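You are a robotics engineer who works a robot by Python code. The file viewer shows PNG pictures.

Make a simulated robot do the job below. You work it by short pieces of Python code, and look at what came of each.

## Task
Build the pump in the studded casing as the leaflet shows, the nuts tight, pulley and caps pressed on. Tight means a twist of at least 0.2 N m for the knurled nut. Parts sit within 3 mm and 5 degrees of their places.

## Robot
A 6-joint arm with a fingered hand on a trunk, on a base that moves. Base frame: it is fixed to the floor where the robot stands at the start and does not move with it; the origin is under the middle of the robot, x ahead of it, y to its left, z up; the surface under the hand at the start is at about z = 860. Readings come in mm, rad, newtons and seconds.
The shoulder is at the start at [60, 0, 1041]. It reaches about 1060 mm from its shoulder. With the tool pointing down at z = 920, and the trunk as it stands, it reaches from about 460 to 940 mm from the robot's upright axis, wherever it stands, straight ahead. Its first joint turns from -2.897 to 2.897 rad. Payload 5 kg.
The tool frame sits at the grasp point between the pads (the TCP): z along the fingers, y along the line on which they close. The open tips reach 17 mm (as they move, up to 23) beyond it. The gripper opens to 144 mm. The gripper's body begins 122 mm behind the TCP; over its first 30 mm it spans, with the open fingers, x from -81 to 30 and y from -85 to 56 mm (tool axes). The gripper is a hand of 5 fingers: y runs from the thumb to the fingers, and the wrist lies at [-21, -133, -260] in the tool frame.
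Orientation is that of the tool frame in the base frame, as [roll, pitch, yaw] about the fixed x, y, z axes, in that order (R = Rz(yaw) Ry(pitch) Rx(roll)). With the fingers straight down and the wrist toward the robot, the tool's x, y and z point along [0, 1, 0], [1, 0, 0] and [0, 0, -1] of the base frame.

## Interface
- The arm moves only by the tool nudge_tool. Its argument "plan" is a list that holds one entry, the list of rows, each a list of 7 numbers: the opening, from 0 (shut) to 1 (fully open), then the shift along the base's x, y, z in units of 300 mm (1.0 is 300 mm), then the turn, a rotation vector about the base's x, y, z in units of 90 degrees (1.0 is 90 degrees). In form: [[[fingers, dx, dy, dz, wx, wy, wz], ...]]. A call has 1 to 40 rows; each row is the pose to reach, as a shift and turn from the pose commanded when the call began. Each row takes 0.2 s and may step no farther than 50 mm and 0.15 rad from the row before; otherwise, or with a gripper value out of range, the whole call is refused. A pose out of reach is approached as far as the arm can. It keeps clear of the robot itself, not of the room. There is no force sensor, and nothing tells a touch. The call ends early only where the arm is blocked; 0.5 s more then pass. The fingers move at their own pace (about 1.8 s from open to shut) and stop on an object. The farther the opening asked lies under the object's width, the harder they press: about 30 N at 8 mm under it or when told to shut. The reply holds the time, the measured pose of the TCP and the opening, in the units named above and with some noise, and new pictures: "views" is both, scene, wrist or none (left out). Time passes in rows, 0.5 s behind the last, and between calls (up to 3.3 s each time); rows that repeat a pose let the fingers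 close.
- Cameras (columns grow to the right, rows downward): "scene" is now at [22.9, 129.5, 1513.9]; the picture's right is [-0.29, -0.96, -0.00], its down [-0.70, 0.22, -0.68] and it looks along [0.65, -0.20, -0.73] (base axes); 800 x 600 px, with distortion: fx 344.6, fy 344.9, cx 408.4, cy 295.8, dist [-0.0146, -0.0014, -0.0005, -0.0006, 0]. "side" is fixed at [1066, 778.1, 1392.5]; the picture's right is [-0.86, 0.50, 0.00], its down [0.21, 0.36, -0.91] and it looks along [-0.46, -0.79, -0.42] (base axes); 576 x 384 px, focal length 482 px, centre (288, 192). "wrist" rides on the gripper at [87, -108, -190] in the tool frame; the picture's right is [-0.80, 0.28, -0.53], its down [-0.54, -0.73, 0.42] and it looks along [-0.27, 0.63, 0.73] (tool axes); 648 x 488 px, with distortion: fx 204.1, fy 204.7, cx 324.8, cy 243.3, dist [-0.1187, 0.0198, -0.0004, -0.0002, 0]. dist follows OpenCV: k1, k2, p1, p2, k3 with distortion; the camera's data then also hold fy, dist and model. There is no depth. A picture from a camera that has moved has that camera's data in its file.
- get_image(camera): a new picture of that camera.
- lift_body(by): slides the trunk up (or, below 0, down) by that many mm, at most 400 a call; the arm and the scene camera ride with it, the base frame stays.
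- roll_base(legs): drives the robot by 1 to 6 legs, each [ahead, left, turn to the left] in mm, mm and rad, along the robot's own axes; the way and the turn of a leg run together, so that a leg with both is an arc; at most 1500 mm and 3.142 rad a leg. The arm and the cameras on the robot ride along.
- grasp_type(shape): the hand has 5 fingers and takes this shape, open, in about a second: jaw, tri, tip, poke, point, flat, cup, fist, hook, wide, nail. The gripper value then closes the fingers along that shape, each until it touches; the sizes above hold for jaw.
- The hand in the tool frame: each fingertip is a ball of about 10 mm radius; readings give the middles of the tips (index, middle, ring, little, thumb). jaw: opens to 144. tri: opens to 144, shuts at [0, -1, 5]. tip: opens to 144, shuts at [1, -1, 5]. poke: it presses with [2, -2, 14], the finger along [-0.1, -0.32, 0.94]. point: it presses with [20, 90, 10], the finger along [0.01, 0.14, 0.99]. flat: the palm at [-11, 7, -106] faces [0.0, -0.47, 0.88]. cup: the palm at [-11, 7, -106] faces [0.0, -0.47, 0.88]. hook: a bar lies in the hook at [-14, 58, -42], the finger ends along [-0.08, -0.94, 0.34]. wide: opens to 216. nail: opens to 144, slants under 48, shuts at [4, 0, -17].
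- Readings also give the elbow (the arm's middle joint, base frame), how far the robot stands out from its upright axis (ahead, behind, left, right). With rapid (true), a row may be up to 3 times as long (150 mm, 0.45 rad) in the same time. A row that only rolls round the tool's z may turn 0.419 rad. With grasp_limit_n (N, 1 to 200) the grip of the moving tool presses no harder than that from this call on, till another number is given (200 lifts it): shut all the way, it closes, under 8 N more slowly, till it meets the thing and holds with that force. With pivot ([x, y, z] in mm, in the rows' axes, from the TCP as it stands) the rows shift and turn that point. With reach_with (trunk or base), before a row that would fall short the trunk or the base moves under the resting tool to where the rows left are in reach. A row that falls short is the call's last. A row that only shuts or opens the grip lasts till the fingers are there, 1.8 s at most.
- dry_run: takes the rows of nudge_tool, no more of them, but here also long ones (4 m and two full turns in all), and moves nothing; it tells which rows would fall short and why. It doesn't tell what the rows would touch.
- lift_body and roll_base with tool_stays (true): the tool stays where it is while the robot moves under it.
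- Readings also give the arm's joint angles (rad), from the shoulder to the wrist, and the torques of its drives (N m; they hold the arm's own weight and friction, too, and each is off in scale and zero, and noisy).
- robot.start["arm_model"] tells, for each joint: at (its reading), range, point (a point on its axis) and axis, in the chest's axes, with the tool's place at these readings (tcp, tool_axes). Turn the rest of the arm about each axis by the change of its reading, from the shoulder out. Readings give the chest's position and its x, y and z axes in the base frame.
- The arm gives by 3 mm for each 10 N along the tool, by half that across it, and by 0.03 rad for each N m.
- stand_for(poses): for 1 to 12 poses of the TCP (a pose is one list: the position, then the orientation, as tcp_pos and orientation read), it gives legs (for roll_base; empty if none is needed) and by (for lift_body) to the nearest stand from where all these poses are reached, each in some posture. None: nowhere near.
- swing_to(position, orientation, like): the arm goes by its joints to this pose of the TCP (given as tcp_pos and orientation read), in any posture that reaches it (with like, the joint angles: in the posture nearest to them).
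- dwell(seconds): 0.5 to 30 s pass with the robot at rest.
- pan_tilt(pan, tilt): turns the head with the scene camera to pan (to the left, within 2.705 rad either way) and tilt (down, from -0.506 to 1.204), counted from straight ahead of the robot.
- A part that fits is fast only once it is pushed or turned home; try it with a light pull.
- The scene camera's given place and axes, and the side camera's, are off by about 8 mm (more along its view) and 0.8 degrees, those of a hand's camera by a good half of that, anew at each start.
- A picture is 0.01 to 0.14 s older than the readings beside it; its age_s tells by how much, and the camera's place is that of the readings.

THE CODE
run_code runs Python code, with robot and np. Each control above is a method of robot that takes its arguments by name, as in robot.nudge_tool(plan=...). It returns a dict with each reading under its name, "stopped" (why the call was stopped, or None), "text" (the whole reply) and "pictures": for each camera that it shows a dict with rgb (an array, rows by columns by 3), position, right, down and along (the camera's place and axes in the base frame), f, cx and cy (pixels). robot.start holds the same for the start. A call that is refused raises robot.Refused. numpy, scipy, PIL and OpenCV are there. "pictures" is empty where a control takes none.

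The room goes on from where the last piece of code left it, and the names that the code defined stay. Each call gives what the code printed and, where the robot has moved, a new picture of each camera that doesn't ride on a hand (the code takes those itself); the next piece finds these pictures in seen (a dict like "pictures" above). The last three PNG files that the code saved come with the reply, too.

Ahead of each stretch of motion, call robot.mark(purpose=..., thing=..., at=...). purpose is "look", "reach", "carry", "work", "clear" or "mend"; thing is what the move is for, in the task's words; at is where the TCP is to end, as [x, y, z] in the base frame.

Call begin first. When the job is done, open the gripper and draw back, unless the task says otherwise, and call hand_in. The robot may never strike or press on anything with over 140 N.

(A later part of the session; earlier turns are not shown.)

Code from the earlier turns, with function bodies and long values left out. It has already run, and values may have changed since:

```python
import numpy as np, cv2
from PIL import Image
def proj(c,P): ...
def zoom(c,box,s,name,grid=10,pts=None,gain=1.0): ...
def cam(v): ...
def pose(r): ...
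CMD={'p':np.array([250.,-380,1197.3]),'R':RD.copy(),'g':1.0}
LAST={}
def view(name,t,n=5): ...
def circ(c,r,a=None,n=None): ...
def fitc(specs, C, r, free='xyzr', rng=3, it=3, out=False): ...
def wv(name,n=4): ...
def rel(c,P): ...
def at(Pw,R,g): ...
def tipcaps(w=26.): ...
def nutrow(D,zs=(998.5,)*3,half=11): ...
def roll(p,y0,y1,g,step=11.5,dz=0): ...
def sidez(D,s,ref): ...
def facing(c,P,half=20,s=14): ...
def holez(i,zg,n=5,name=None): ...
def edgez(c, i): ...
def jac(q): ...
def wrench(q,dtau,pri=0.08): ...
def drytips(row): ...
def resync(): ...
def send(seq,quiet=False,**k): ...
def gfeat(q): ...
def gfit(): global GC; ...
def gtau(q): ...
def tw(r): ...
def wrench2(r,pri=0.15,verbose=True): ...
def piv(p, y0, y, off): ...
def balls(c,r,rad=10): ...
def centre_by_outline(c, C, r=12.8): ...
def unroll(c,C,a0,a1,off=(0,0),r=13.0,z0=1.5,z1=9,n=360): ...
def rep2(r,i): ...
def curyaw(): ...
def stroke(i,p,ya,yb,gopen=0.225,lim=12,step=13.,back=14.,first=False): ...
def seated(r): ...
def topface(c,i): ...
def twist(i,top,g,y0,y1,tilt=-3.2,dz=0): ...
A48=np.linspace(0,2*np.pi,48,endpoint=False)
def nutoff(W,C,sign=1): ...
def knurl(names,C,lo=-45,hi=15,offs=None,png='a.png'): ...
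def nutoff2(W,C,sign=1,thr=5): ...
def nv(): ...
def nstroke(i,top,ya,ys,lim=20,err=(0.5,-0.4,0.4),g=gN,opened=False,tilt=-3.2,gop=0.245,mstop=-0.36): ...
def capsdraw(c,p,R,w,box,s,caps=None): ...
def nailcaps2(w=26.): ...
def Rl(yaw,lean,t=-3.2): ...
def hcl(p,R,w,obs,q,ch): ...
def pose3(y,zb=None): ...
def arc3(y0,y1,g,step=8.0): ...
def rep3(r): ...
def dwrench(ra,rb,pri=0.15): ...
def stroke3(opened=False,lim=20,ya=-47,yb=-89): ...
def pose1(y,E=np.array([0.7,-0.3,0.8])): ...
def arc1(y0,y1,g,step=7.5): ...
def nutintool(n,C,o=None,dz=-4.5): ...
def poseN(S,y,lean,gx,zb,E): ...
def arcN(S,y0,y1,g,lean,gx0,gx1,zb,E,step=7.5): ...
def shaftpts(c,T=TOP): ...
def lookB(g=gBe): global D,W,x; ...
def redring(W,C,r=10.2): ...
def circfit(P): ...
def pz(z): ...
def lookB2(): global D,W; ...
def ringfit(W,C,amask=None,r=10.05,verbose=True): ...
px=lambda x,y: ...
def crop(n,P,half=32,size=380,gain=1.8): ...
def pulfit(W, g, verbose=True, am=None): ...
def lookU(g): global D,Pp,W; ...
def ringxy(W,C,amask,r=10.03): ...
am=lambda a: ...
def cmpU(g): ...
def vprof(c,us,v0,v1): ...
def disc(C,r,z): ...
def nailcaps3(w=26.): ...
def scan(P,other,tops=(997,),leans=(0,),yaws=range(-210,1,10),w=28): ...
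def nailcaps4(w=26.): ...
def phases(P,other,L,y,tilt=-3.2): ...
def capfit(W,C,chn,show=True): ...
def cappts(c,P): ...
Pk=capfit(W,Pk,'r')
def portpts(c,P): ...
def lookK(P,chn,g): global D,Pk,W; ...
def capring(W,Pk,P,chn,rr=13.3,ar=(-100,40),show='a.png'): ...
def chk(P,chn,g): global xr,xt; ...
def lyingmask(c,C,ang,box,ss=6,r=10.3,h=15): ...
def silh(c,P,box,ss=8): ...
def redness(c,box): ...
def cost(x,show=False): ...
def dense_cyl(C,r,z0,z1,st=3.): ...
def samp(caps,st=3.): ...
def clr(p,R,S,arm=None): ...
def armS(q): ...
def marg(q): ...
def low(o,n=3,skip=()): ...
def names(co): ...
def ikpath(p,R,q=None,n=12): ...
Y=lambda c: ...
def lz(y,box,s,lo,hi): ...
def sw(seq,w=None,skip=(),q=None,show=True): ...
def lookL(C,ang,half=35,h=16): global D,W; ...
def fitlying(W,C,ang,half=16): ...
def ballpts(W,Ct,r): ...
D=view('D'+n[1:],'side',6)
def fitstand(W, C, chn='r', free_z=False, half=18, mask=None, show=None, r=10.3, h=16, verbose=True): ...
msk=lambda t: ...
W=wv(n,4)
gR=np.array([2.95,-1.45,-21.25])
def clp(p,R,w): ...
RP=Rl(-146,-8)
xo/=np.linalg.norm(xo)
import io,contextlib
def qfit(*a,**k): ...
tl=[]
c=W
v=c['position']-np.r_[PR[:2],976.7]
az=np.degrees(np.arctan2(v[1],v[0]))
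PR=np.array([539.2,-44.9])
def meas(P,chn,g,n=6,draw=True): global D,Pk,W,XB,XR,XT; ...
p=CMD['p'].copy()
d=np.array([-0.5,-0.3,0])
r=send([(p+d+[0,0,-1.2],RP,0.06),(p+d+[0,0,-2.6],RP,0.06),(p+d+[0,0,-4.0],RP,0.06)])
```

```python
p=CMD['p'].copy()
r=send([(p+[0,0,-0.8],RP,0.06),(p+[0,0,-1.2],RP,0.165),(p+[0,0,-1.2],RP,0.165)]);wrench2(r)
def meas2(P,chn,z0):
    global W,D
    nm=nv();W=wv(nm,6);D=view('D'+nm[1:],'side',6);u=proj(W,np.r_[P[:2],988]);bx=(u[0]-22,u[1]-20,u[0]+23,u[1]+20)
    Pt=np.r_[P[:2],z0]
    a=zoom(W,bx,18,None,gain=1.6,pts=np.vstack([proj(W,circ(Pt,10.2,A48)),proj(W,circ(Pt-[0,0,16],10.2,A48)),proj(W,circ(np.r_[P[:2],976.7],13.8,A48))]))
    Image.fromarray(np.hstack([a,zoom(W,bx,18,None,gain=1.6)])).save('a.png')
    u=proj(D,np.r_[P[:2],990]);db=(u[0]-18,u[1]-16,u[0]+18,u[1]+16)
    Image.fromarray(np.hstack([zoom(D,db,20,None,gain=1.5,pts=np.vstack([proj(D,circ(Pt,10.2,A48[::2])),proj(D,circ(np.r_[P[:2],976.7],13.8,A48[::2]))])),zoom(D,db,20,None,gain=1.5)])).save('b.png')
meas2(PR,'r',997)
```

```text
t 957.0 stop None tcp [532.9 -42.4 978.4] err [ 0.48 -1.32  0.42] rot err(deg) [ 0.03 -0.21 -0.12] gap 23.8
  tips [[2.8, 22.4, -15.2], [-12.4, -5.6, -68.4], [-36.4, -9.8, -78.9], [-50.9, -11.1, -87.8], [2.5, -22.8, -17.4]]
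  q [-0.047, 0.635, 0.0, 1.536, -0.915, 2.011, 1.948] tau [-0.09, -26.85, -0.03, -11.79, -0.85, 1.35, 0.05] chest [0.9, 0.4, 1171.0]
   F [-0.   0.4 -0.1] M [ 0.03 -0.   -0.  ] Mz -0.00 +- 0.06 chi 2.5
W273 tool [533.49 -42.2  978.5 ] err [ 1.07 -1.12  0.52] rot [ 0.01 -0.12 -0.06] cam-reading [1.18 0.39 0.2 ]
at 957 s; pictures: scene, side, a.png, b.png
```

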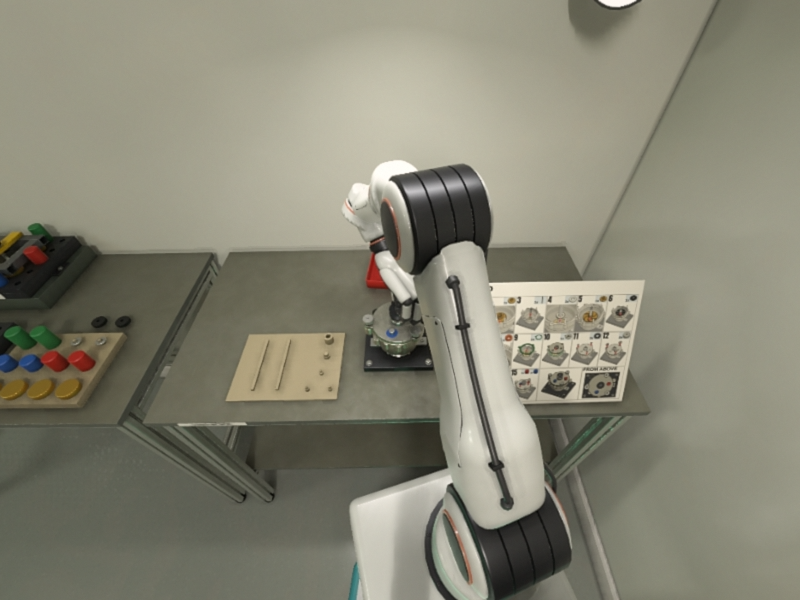

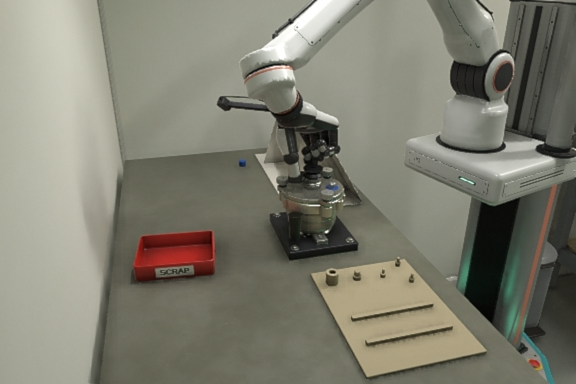

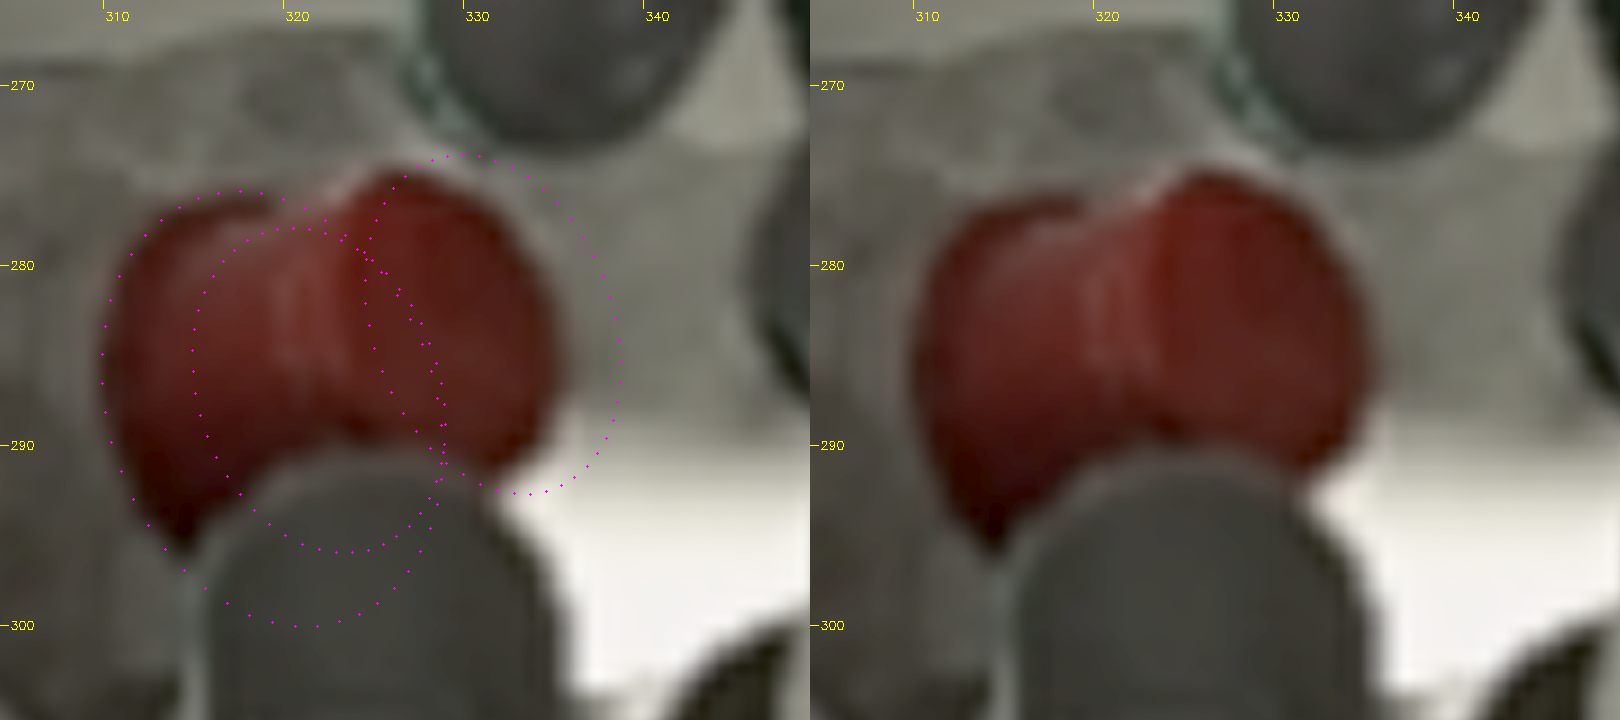

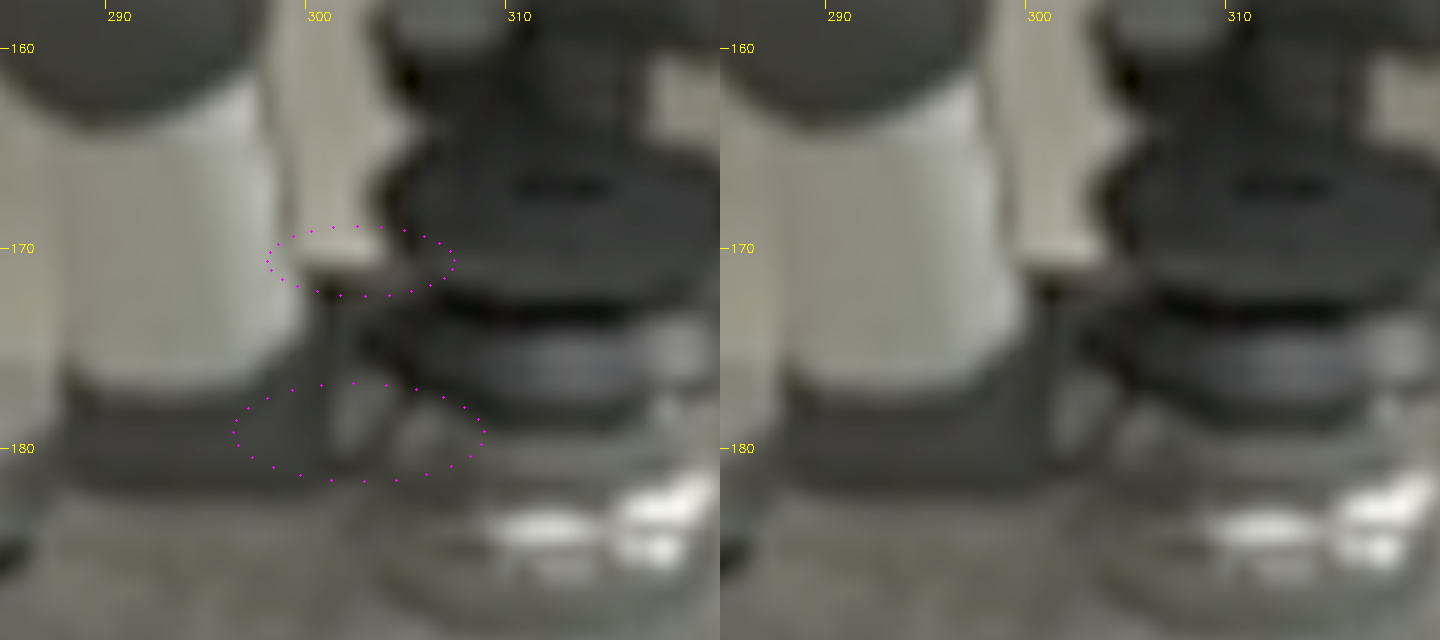

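```python
def capz(W,P,chn,z0=993,far=(120,250),near=(-75,35)):
    v=W['position']-np.r_[P[:2],985];az=np.degrees(np.arctan2(v[1],v[0]));o=[]
    for ch,sg in (('g' if chn=='r' else 'y',1),(chn,-1)):
        xr_=qfit([(W,sg,ch,(az+near[0],az+near[1]))],np.r_[P[:2],976.7],13.8,free='xy',rng=2.)
        xt_=qfit([(W,sg,ch,(az+far[0],az+far[1]))],np.r_[xr_[:2],z0],10.2,free='z',rng=2.5)
        xt2=qfit([(W,sg,ch,(az+far[0],az+far[1]))],np.r_[xr_[:2],xt_[2]],10.2,free='xy',rng=1.5)
        print('  ',ch,'ring',xr_[:2].round(2),'top z',xt_[2].round(2),'side off',(xt2-xr_)[:2].round(2));o.append(xt_[2])
    return o
capz(W,PR,'r')
y=Y(D);print(np.round(y[166:176,299:306]).astype(int))
for z in (991,992,993,994): print(z,proj(D,circ(np.r_[PR,z],10.2,A48))[:,1].min().round(2))
for k,z in (('D271',1004.3),('D272',1000.2)):
    print(k,proj(D,circ(np.r_[PR,z],10.2,A48))[:,1].min().round(2),np.round(Y(cam(k))[163:172,301]).astype(int))
```

```text
g ring [539.29 -45.24] top z 992.65 side off [ 0.  -0.2]
   r ring [539.4  -44.92] top z 992.3 side off [ 0.16 -0.71]
[[ 94 119 123 124 101  54  18]
 [ 91 120 126 125  73  21  15]
 [ 84 122 129 128  74  20  16]
 [ 90 124 131 133 100  38  12]
 [104 119 132 140 136  64  19]
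 [114  68  60  65  68  50  38]
 [135  61  16  24  33  37  31]
 [136  66  23  27  30  22  14]
 [112  55  24  26  17  16  13]
 [ 61  33  25  26  12  11  12]]
991 171.38
992 170.96
993 170.54
994 170.12
D271 165.77 [118 122 124 104  53  43  44  27  26]
D272 167.51 [121 125 129 131 125  62  45  58  46]
at 957 s; pictures: none, as the robot has not moved
```

```python
gP=np.array([3.4,-0.5,-5.]);errR=np.array([1.0,-0.6,0])
PP=at(np.r_[PR,992.6],RP,gP)-errR;print(PP,CMD['p'])
for z in (3,0,-6,-10): print(z,clp(PP+errR+[0,0,z],RP,2))
robot.mark(purpose='work',thing='red cap, press on',at=[float(PP[0]),float(PP[1]),float(PP[2]-7)])
p=CMD['p'].copy()
seq=[(p+[0,0,5],RP,0.165),(np.r_[(p[:2]+PP[:2])/2,PP[2]+1.5],RP,0.165),(PP+[0,0,4],RP,0.15),(PP+[0,0,4],RP,0.0),(PP+[0,0,1],RP,0.0),(PP+[0,0,-2],RP,0.0),(PP+[0,0,-5],RP,0.0)]
r=send(seq,grasp_limit_n=25);wrench2(r)
meas2(PR,'r',992.6)
```

```text
[535.29 -41.37 988.16] [532.42 -41.08 977.98]
3 {'pulley': 4.2, 'boss': 10.8, 'st2': 8.3, 'st3': 27.5, 'st1': 71.9, 'leaf': 24.7}
0 {'pulley': 4.2, 'boss': 10.2, 'st2': 6.1, 'st3': 26.3, 'st1': 71.4, 'leaf': 25.9}
-6 {'pulley': 4.5, 'boss': 8.8, 'st2': 2.7, 'st3': 24.5, 'st1': 70.7, 'leaf': 27.7}
-10 {'pulley': 5.2, 'boss': 7.1, 'st2': 1.5, 'st3': 23.8, 'st1': 70.5, 'leaf': 28.8}
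t 960.0 stop None tcp [535.9 -41.9 989.5] err [ 0.61 -0.53  6.34] rot err(deg) [-0.2  -0.29 -0.05] gap 0.0
  tips [[6.7, 4.5, -17.6], [-12.2, -4.9, -78.2], [-34.6, -8.8, -88.1], [-50.8, -8.7, -95.8], [3.0, -9.2, -18.6]]
  q [-0.047, 0.628, 0.0, 1.524, -0.93, 2.035, 1.934] tau [-0.39, -22.11, -0.21, -9.8, -0.36, -0.33, -0.04] chest [1.2, 1.1, 1172.1]
   F [  2.9   0.1 -13.1] M [ 0.07 -0.08  0.09] Mz 0.09 +- 0.06 chi 1.4
W274 tool [536.41 -42.13 988.77] err [ 1.12 -0.75  5.61] rot [-0.21 -0.31 -0.05] cam-reading [ 1.01 -0.45 -1.46]
at 960 s; pictures: scene, side, a.png, b.png
```

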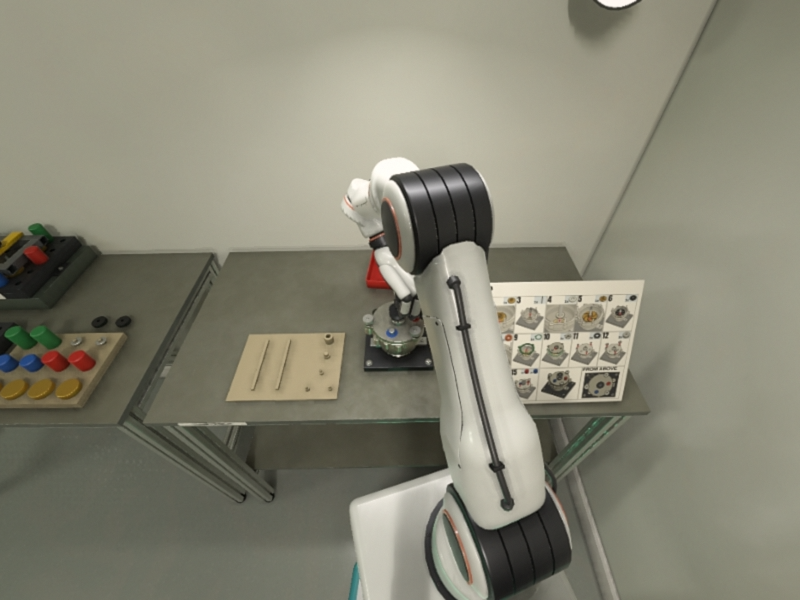

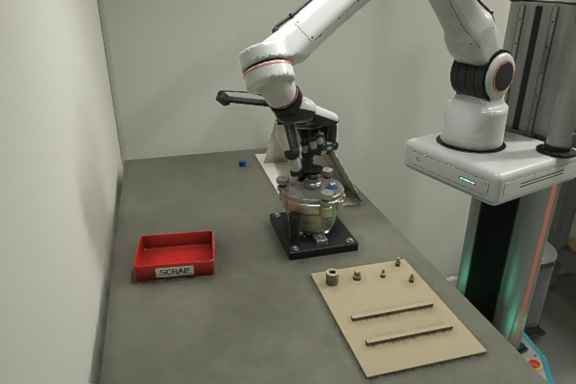

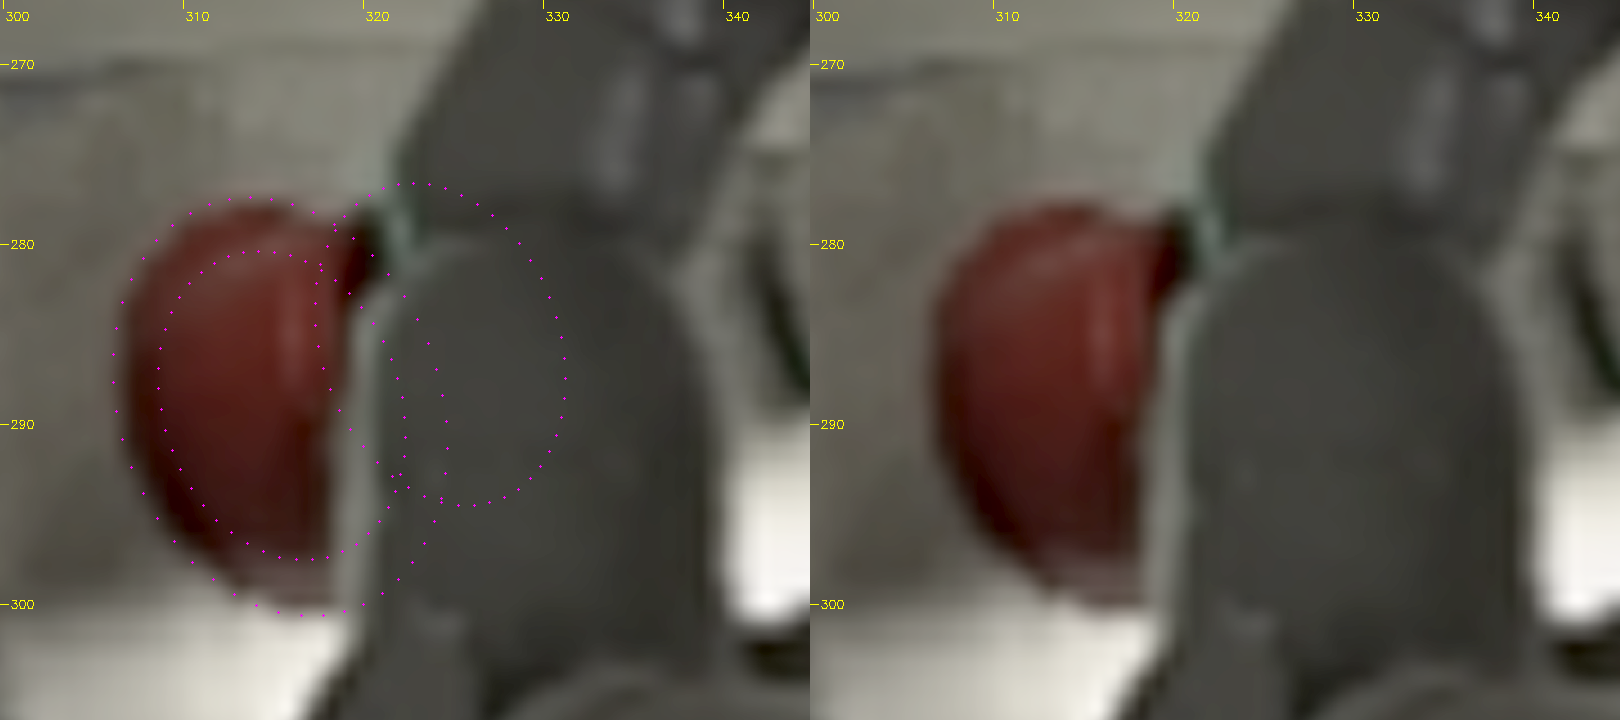

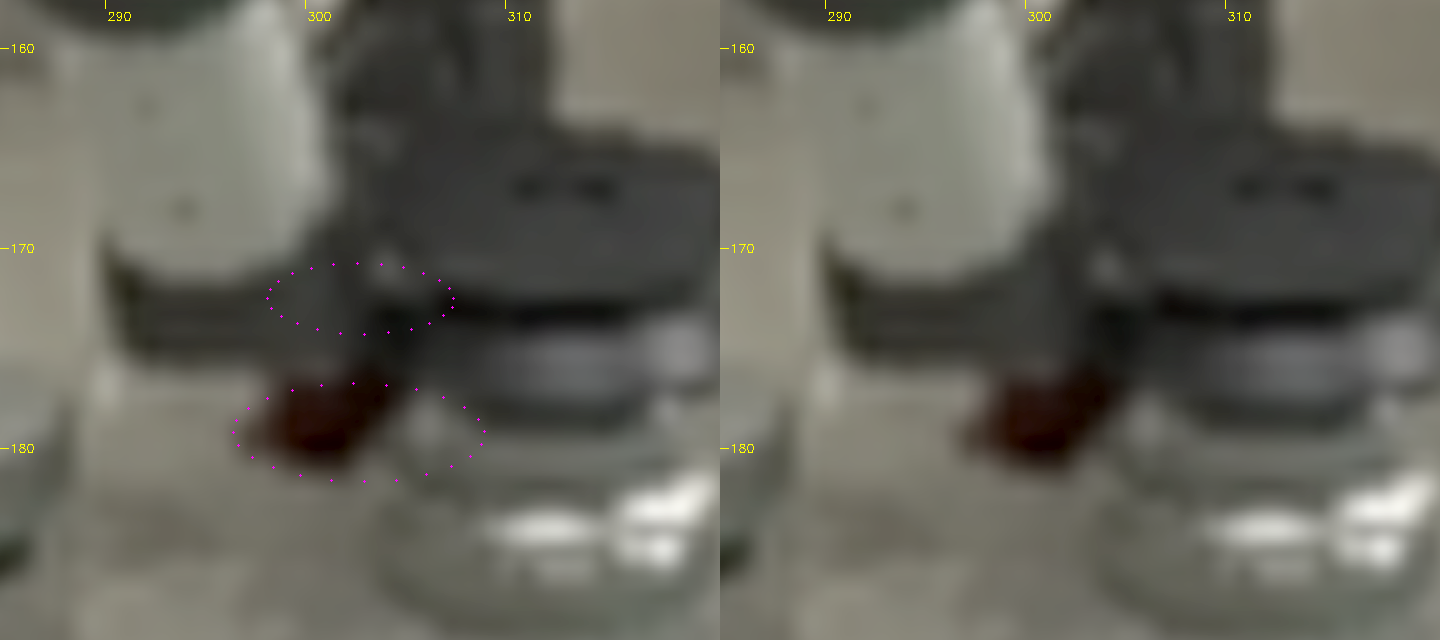

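```python
p=CMD['p'].copy()
r=send([(p+[0,0,-3],RP,0.0),(p+[0,0,-6],RP,0.0),(p+[0,0,-7.5],RP,0.0)]);wrench2(r)
meas2(PR,'r',992.6)
```

```text
t 960.9 stop None tcp [536.4 -42.4 986.5] err [ 1.11 -1.03 10.84] rot err(deg) [-0.45 -0.73 -0.37] gap 0.0
  tips [[6.7, 4.5, -17.6], [-13.0, -3.4, -82.4], [-36.5, -5.6, -93.1], [-52.7, -8.4, -99.4], [3.2, -9.1, -19.6]]
  q [-0.049, 0.63, 0.0, 1.525, -0.925, 2.026, 1.948] tau [-1.09, -16.12, 0.09, -7.63, 0.73, -1.81, -0.26] chest [-1.0, 0.2, 1171.9]
   F [  5.7   1.5 -27.6] M [ 0.12 -0.14  0.18] Mz 0.18 +- 0.06 chi 2.6
W275 tool [536.5  -42.22 986.72] err [ 1.22 -0.85 11.06] rot [-0.45 -0.7  -0.33] cam-reading [0.2  0.37 0.43]
at 961 s; pictures: scene, side, a.png, b.png
```

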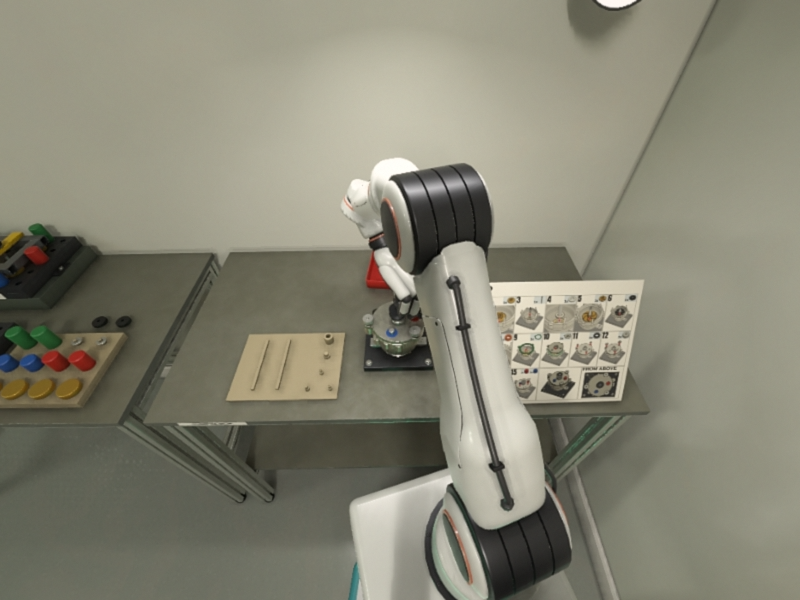

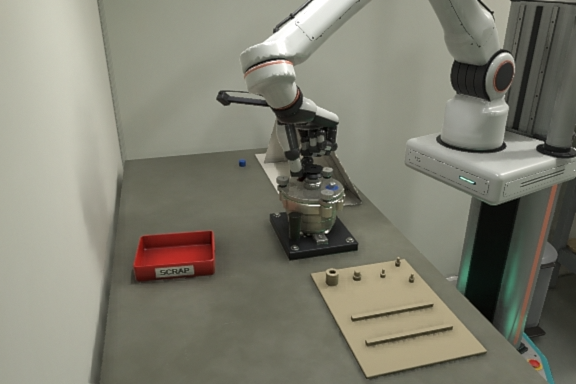

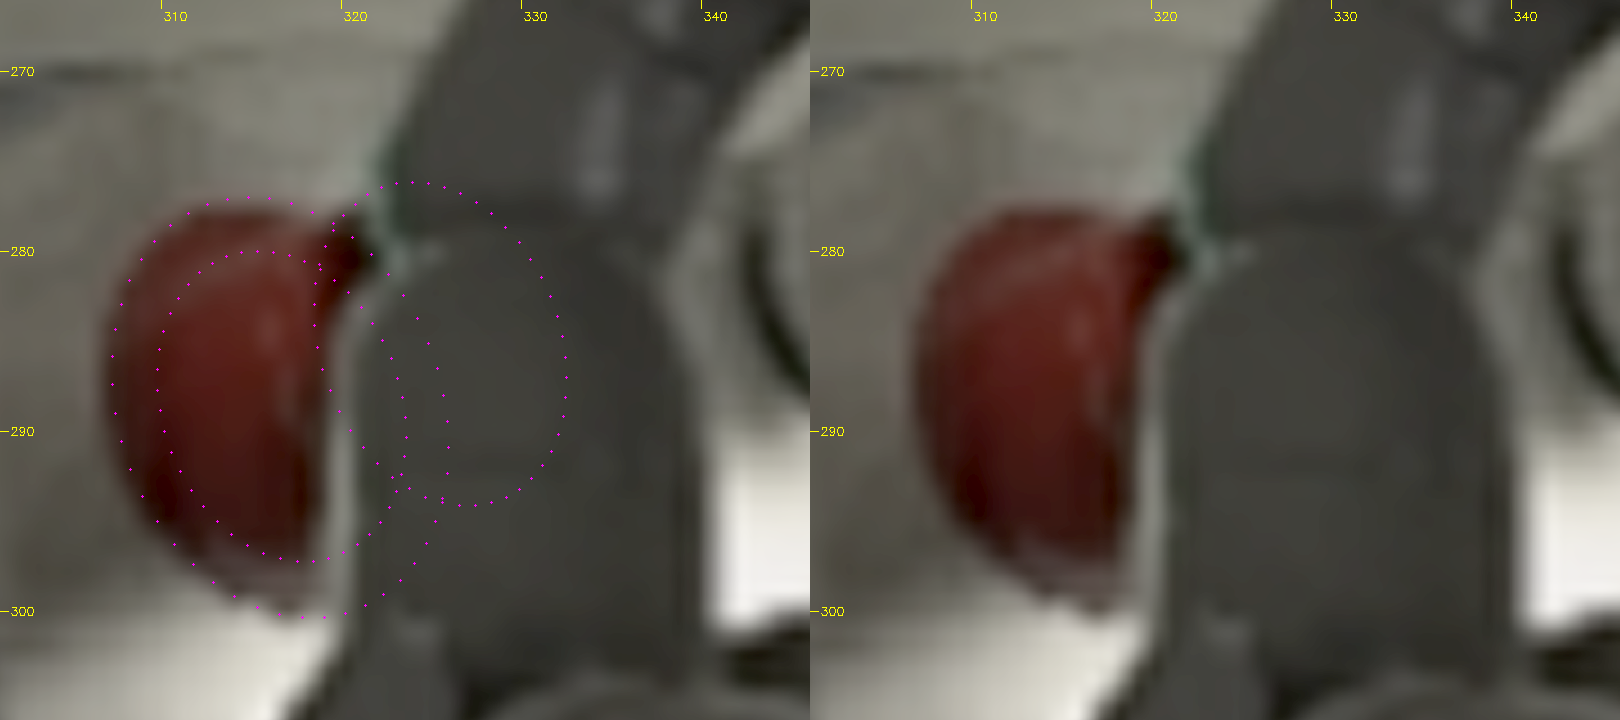

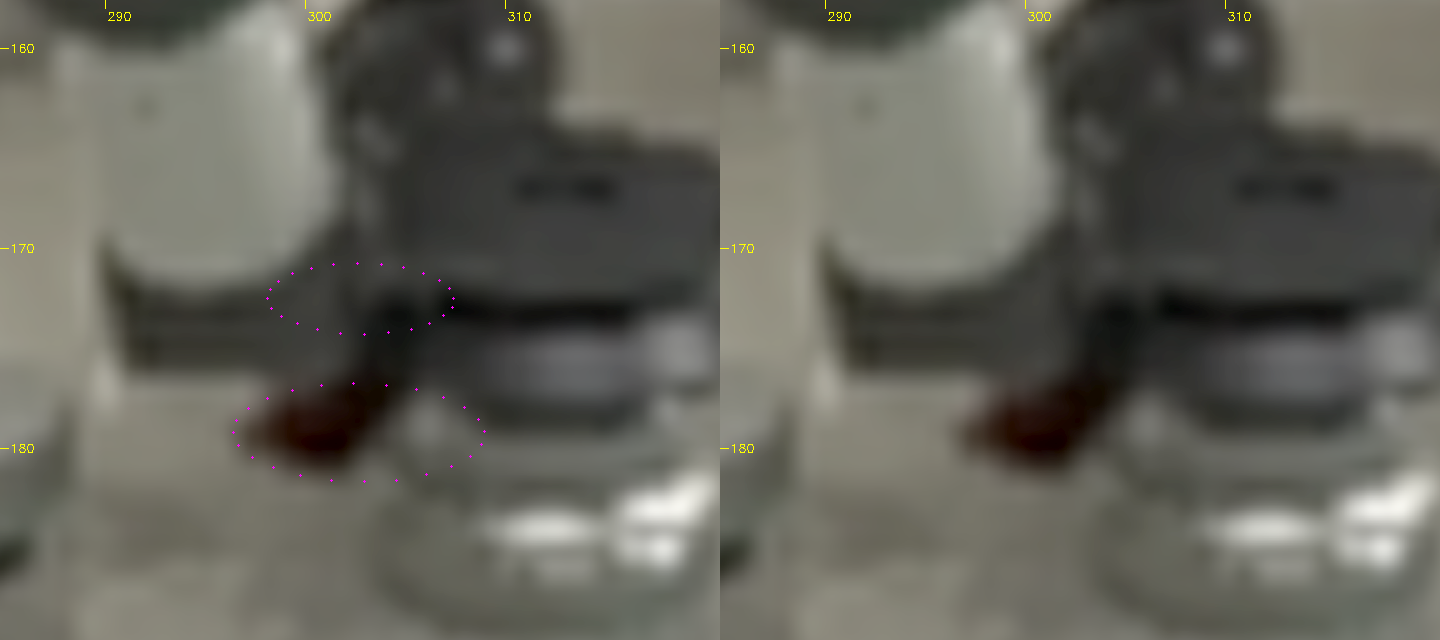

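```python
pm,_=pose(LAST);p=CMD['p'].copy()
PT=at(np.r_[PR,992.6],RP,np.array([2.9,-1.2,-19.8]))-errR;print(PT,clp(PT+errR,RP,24))
robot.mark(purpose='work',thing='red cap, light test pull',at=[float(x) for x in PT])
seq=[(np.r_[p[:2],pm[2]],RP,0.0),(np.r_[p[:2],993.5],RP,0.0),(np.r_[(p[:2]+PT[:2])/2,994.5],RP,0.10),(np.r_[PT[:2]+xo[:2]*.7,993],RP,0.175),(np.r_[PT[:2]+xo[:2]*.5,988],RP,0.175),(np.r_[PT[:2],982],RP,0.175),(np.r_[PT[:2],977],RP,0.175),(PT,RP,0.175)]
r=send(seq,grasp_limit_n=2.5);wrench2(r)
meas2(PR,'r',992.6);capz(W,PR,'r');Wbefore=W
```

```text
[533.15 -40.93 973.49] {'pulley': 3.7, 'boss': 4.3, 'st2': 0.5, 'st3': 20.9, 'st1': 65.6, 'leaf': 28.9}
t 962.8 stop None tcp [533.1 -42.5 975.8] err [-0.05 -1.57  2.31] rot err(deg) [-0.12 -0.1  -0.09] gap 24.7
  tips [[3.6, 22.6, -15.2], [-13.3, -6.1, -67.0], [-36.2, -9.4, -78.2], [-51.6, -12.6, -87.2], [3.1, -24.1, -18.0]]
  q [-0.049, 0.642, 0.0, 1.536, -0.911, 2.004, 1.953] tau [-0.13, -26.76, -0.16, -12.06, -0.94, 1.31, -0.04] chest [2.3, 0.8, 1171.0]
   F [0.2 0.4 0.2] M [0.03 0.02 0.1 ] Mz 0.10 +- 0.06 chi 3.7
W276 tool [533.44 -42.88 976.06] err [ 0.29 -1.95  2.57] rot [-0.14 -0.04 -0.07] cam-reading [ 0.69 -0.77  0.53]
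   g ring [537.94 -45.66] top z 993.29 side off [-0.03 -0.21]
   r ring [537.96 -46.13] top z 993.25 side off [0.01 0.02]
at 963 s; pictures: scene, side, a.png, b.png
```

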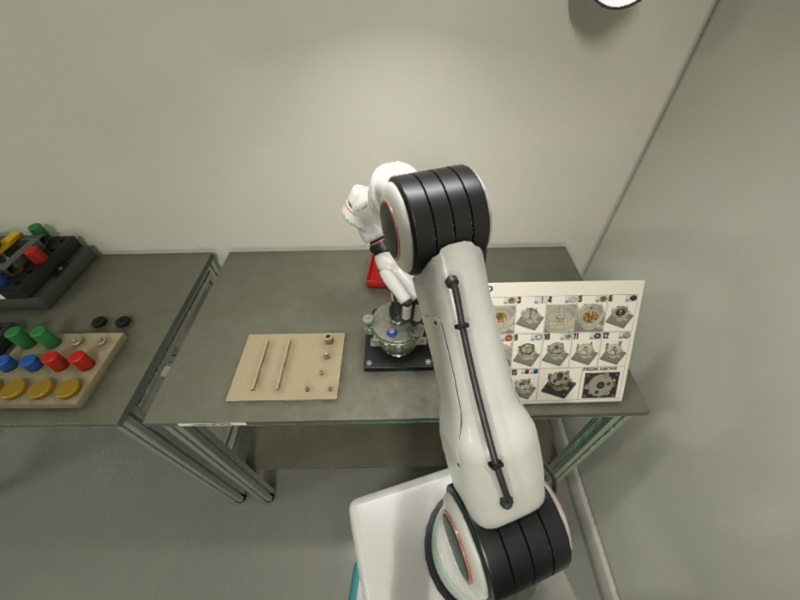

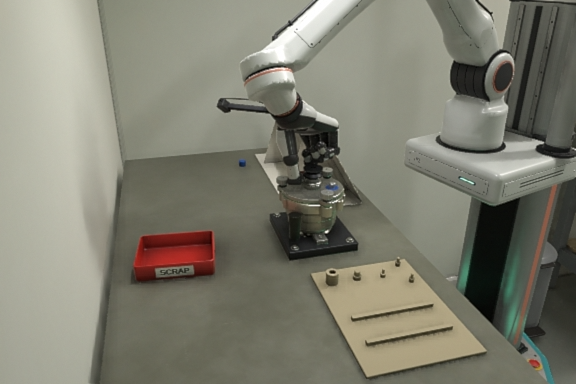

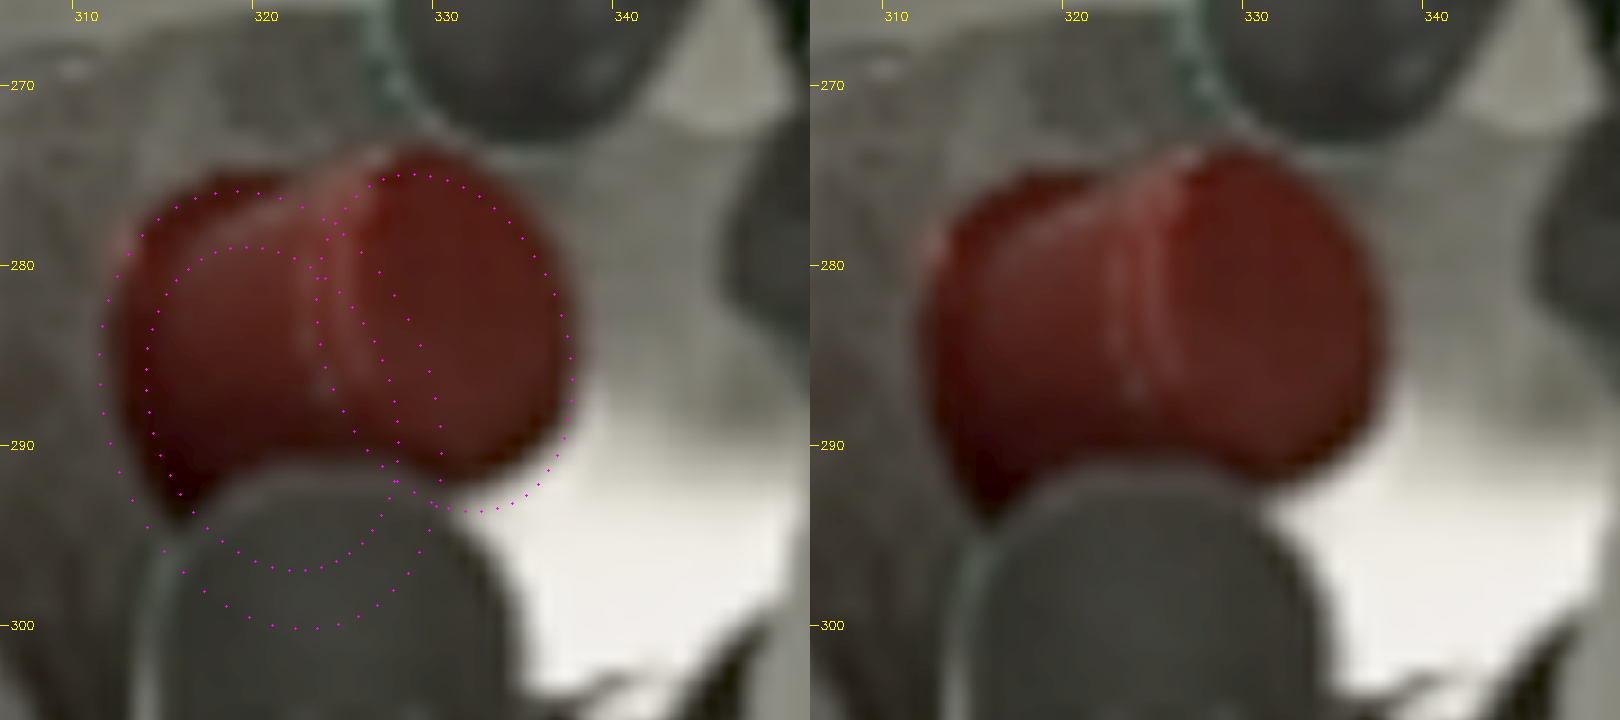

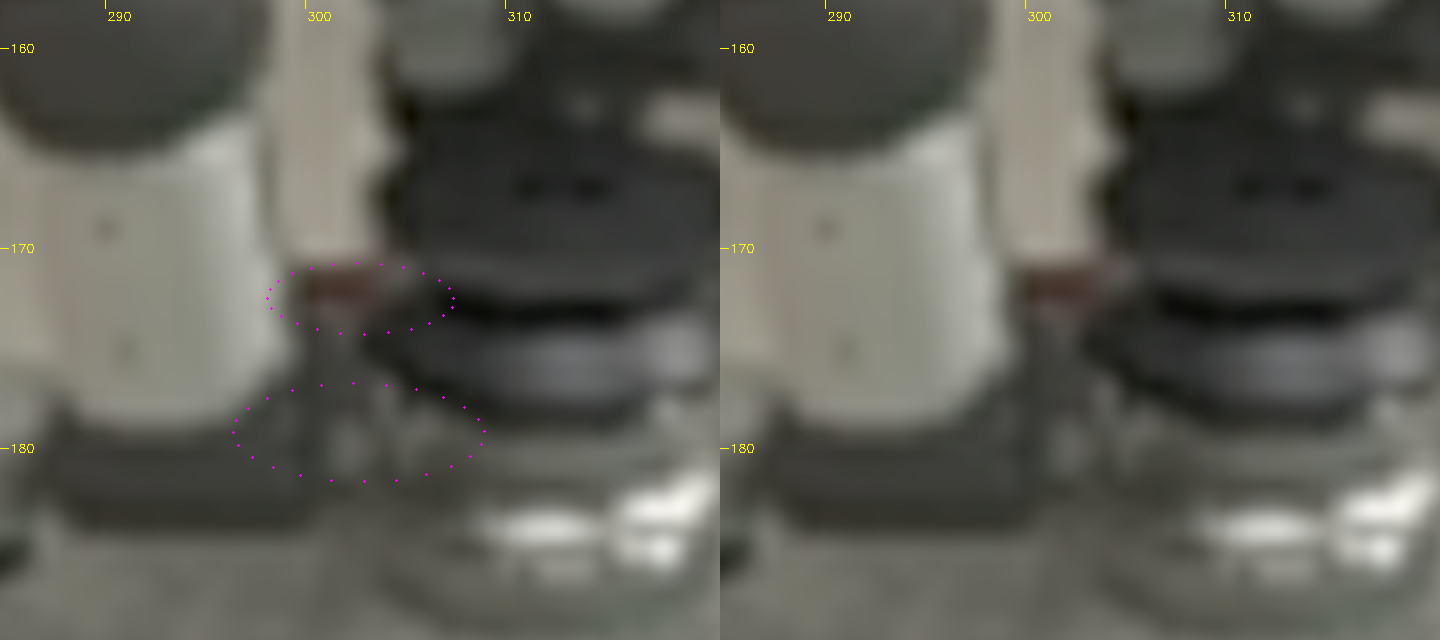

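```python
p=CMD['p']+[-0.4,0.3,-2.2]
r=send([(p,RP,0.175),(p,RP,0.175),(p,RP,0.09),(p,RP,0.07),(p,RP,0.07)],grasp_limit_n=2.5);wrench2(r)
n=nv();Wa=wv(n,6);Da=view('D'+n[1:],'side',6);capz(Wa,PR,'r')
r=send([(p+[0,0,2],RP,0.07),(p+[0,0,4],RP,0.07),(p+[0,0,5.5],RP,0.07)]);wrench2(r)
meas2(PR,'r',992.9);capz(W,PR,'r')
print(np.round(Y(Da)[166:175,301]).astype(int),np.round(Y(D)[166:175,301]).astype(int))
u=proj(Wa,np.r_[PR,988]);Image.fromarray(np.hstack([zoom(Wa,(u[0]-22,u[1]-20,u[0]+23,u[1]+20),18,None,gain=1.6),zoom(W,(u[0]-22,u[1]-20,u[0]+23,u[1]+20),18,None,gain=1.6)])).save('c.png')
```

```text
t 964.8 stop None tcp [534.  -41.2 973.7] err [ 1.25 -0.57  2.41] rot err(deg) [-0.12 -0.1  -0.09] gap 12.9
  tips [[4.5, 15.2, -16.0], [-12.4, -5.6, -74.1], [-35.3, -9.4, -84.5], [-52.6, -10.5, -92.9], [3.3, -20.5, -17.6]]
  q [-0.049, 0.644, 0.0, 1.536, -0.908, 1.998, 1.958] tau [-0.81, -26.49, 0.09, -11.95, -0.59, 1.29, -0.03] chest [2.3, 0.7, 1171.1]
   F [ 0.7  1.5 -1. ] M [0.01 0.03 0.04] Mz 0.04 +- 0.06 chi 2.9
W277 tool [534.67 -41.16 973.44] err [ 1.92 -0.53  2.14] rot [-0.11 -0.11 -0.11] cam-reading [ 1.35  0.08 -0.53]
   g ring [539.98 -44.64] top z 993.16 side off [-0.2  -0.38]
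   r ring [540.2  -44.35] top z 993.03 side off [ 0.12 -0.74]
t 971.8 stop None tcp [532.9 -41.  976.2] err [ 0.15 -0.37 -0.59] rot err(deg) [-0.12 -0.1  -0.09] gap 11.9
  tips [[3.7, 14.8, -15.2], [-13.0, -4.5, -73.5], [-35.1, -9.0, -85.4], [-51.2, -10.6, -93.0], [3.0, -19.0, -17.0]]
  q [-0.049, 0.639, 0.0, 1.536, -0.913, 2.007, 1.951] tau [-0.83, -27.54, 0.11, -11.99, -0.83, 1.63, 0.09] chest [2.4, 0.8, 1171.0]
   F [-0.1  1.1  1.5] M [-0.04  0.07 -0.04] Mz -0.04 +- 0.06 chi 2.1
W278 tool [533.43 -40.93 976.11] err [ 0.68 -0.3  -0.68] rot [-0.09 -0.09 -0.07] cam-reading [ 1.06  0.13 -0.18]
   g ring [539.38 -44.71] top z 992.8 side off [0.29 0.76]
   r ring [539.25 -45.05] top z 992.47 side off [1.05 1.38]
[126 131 137 138 135  61  24  31  28] [130 131 128 128 118  56  35  39  38]
at 972 s; pictures: scene, side, a.png, b.png, c.png
```

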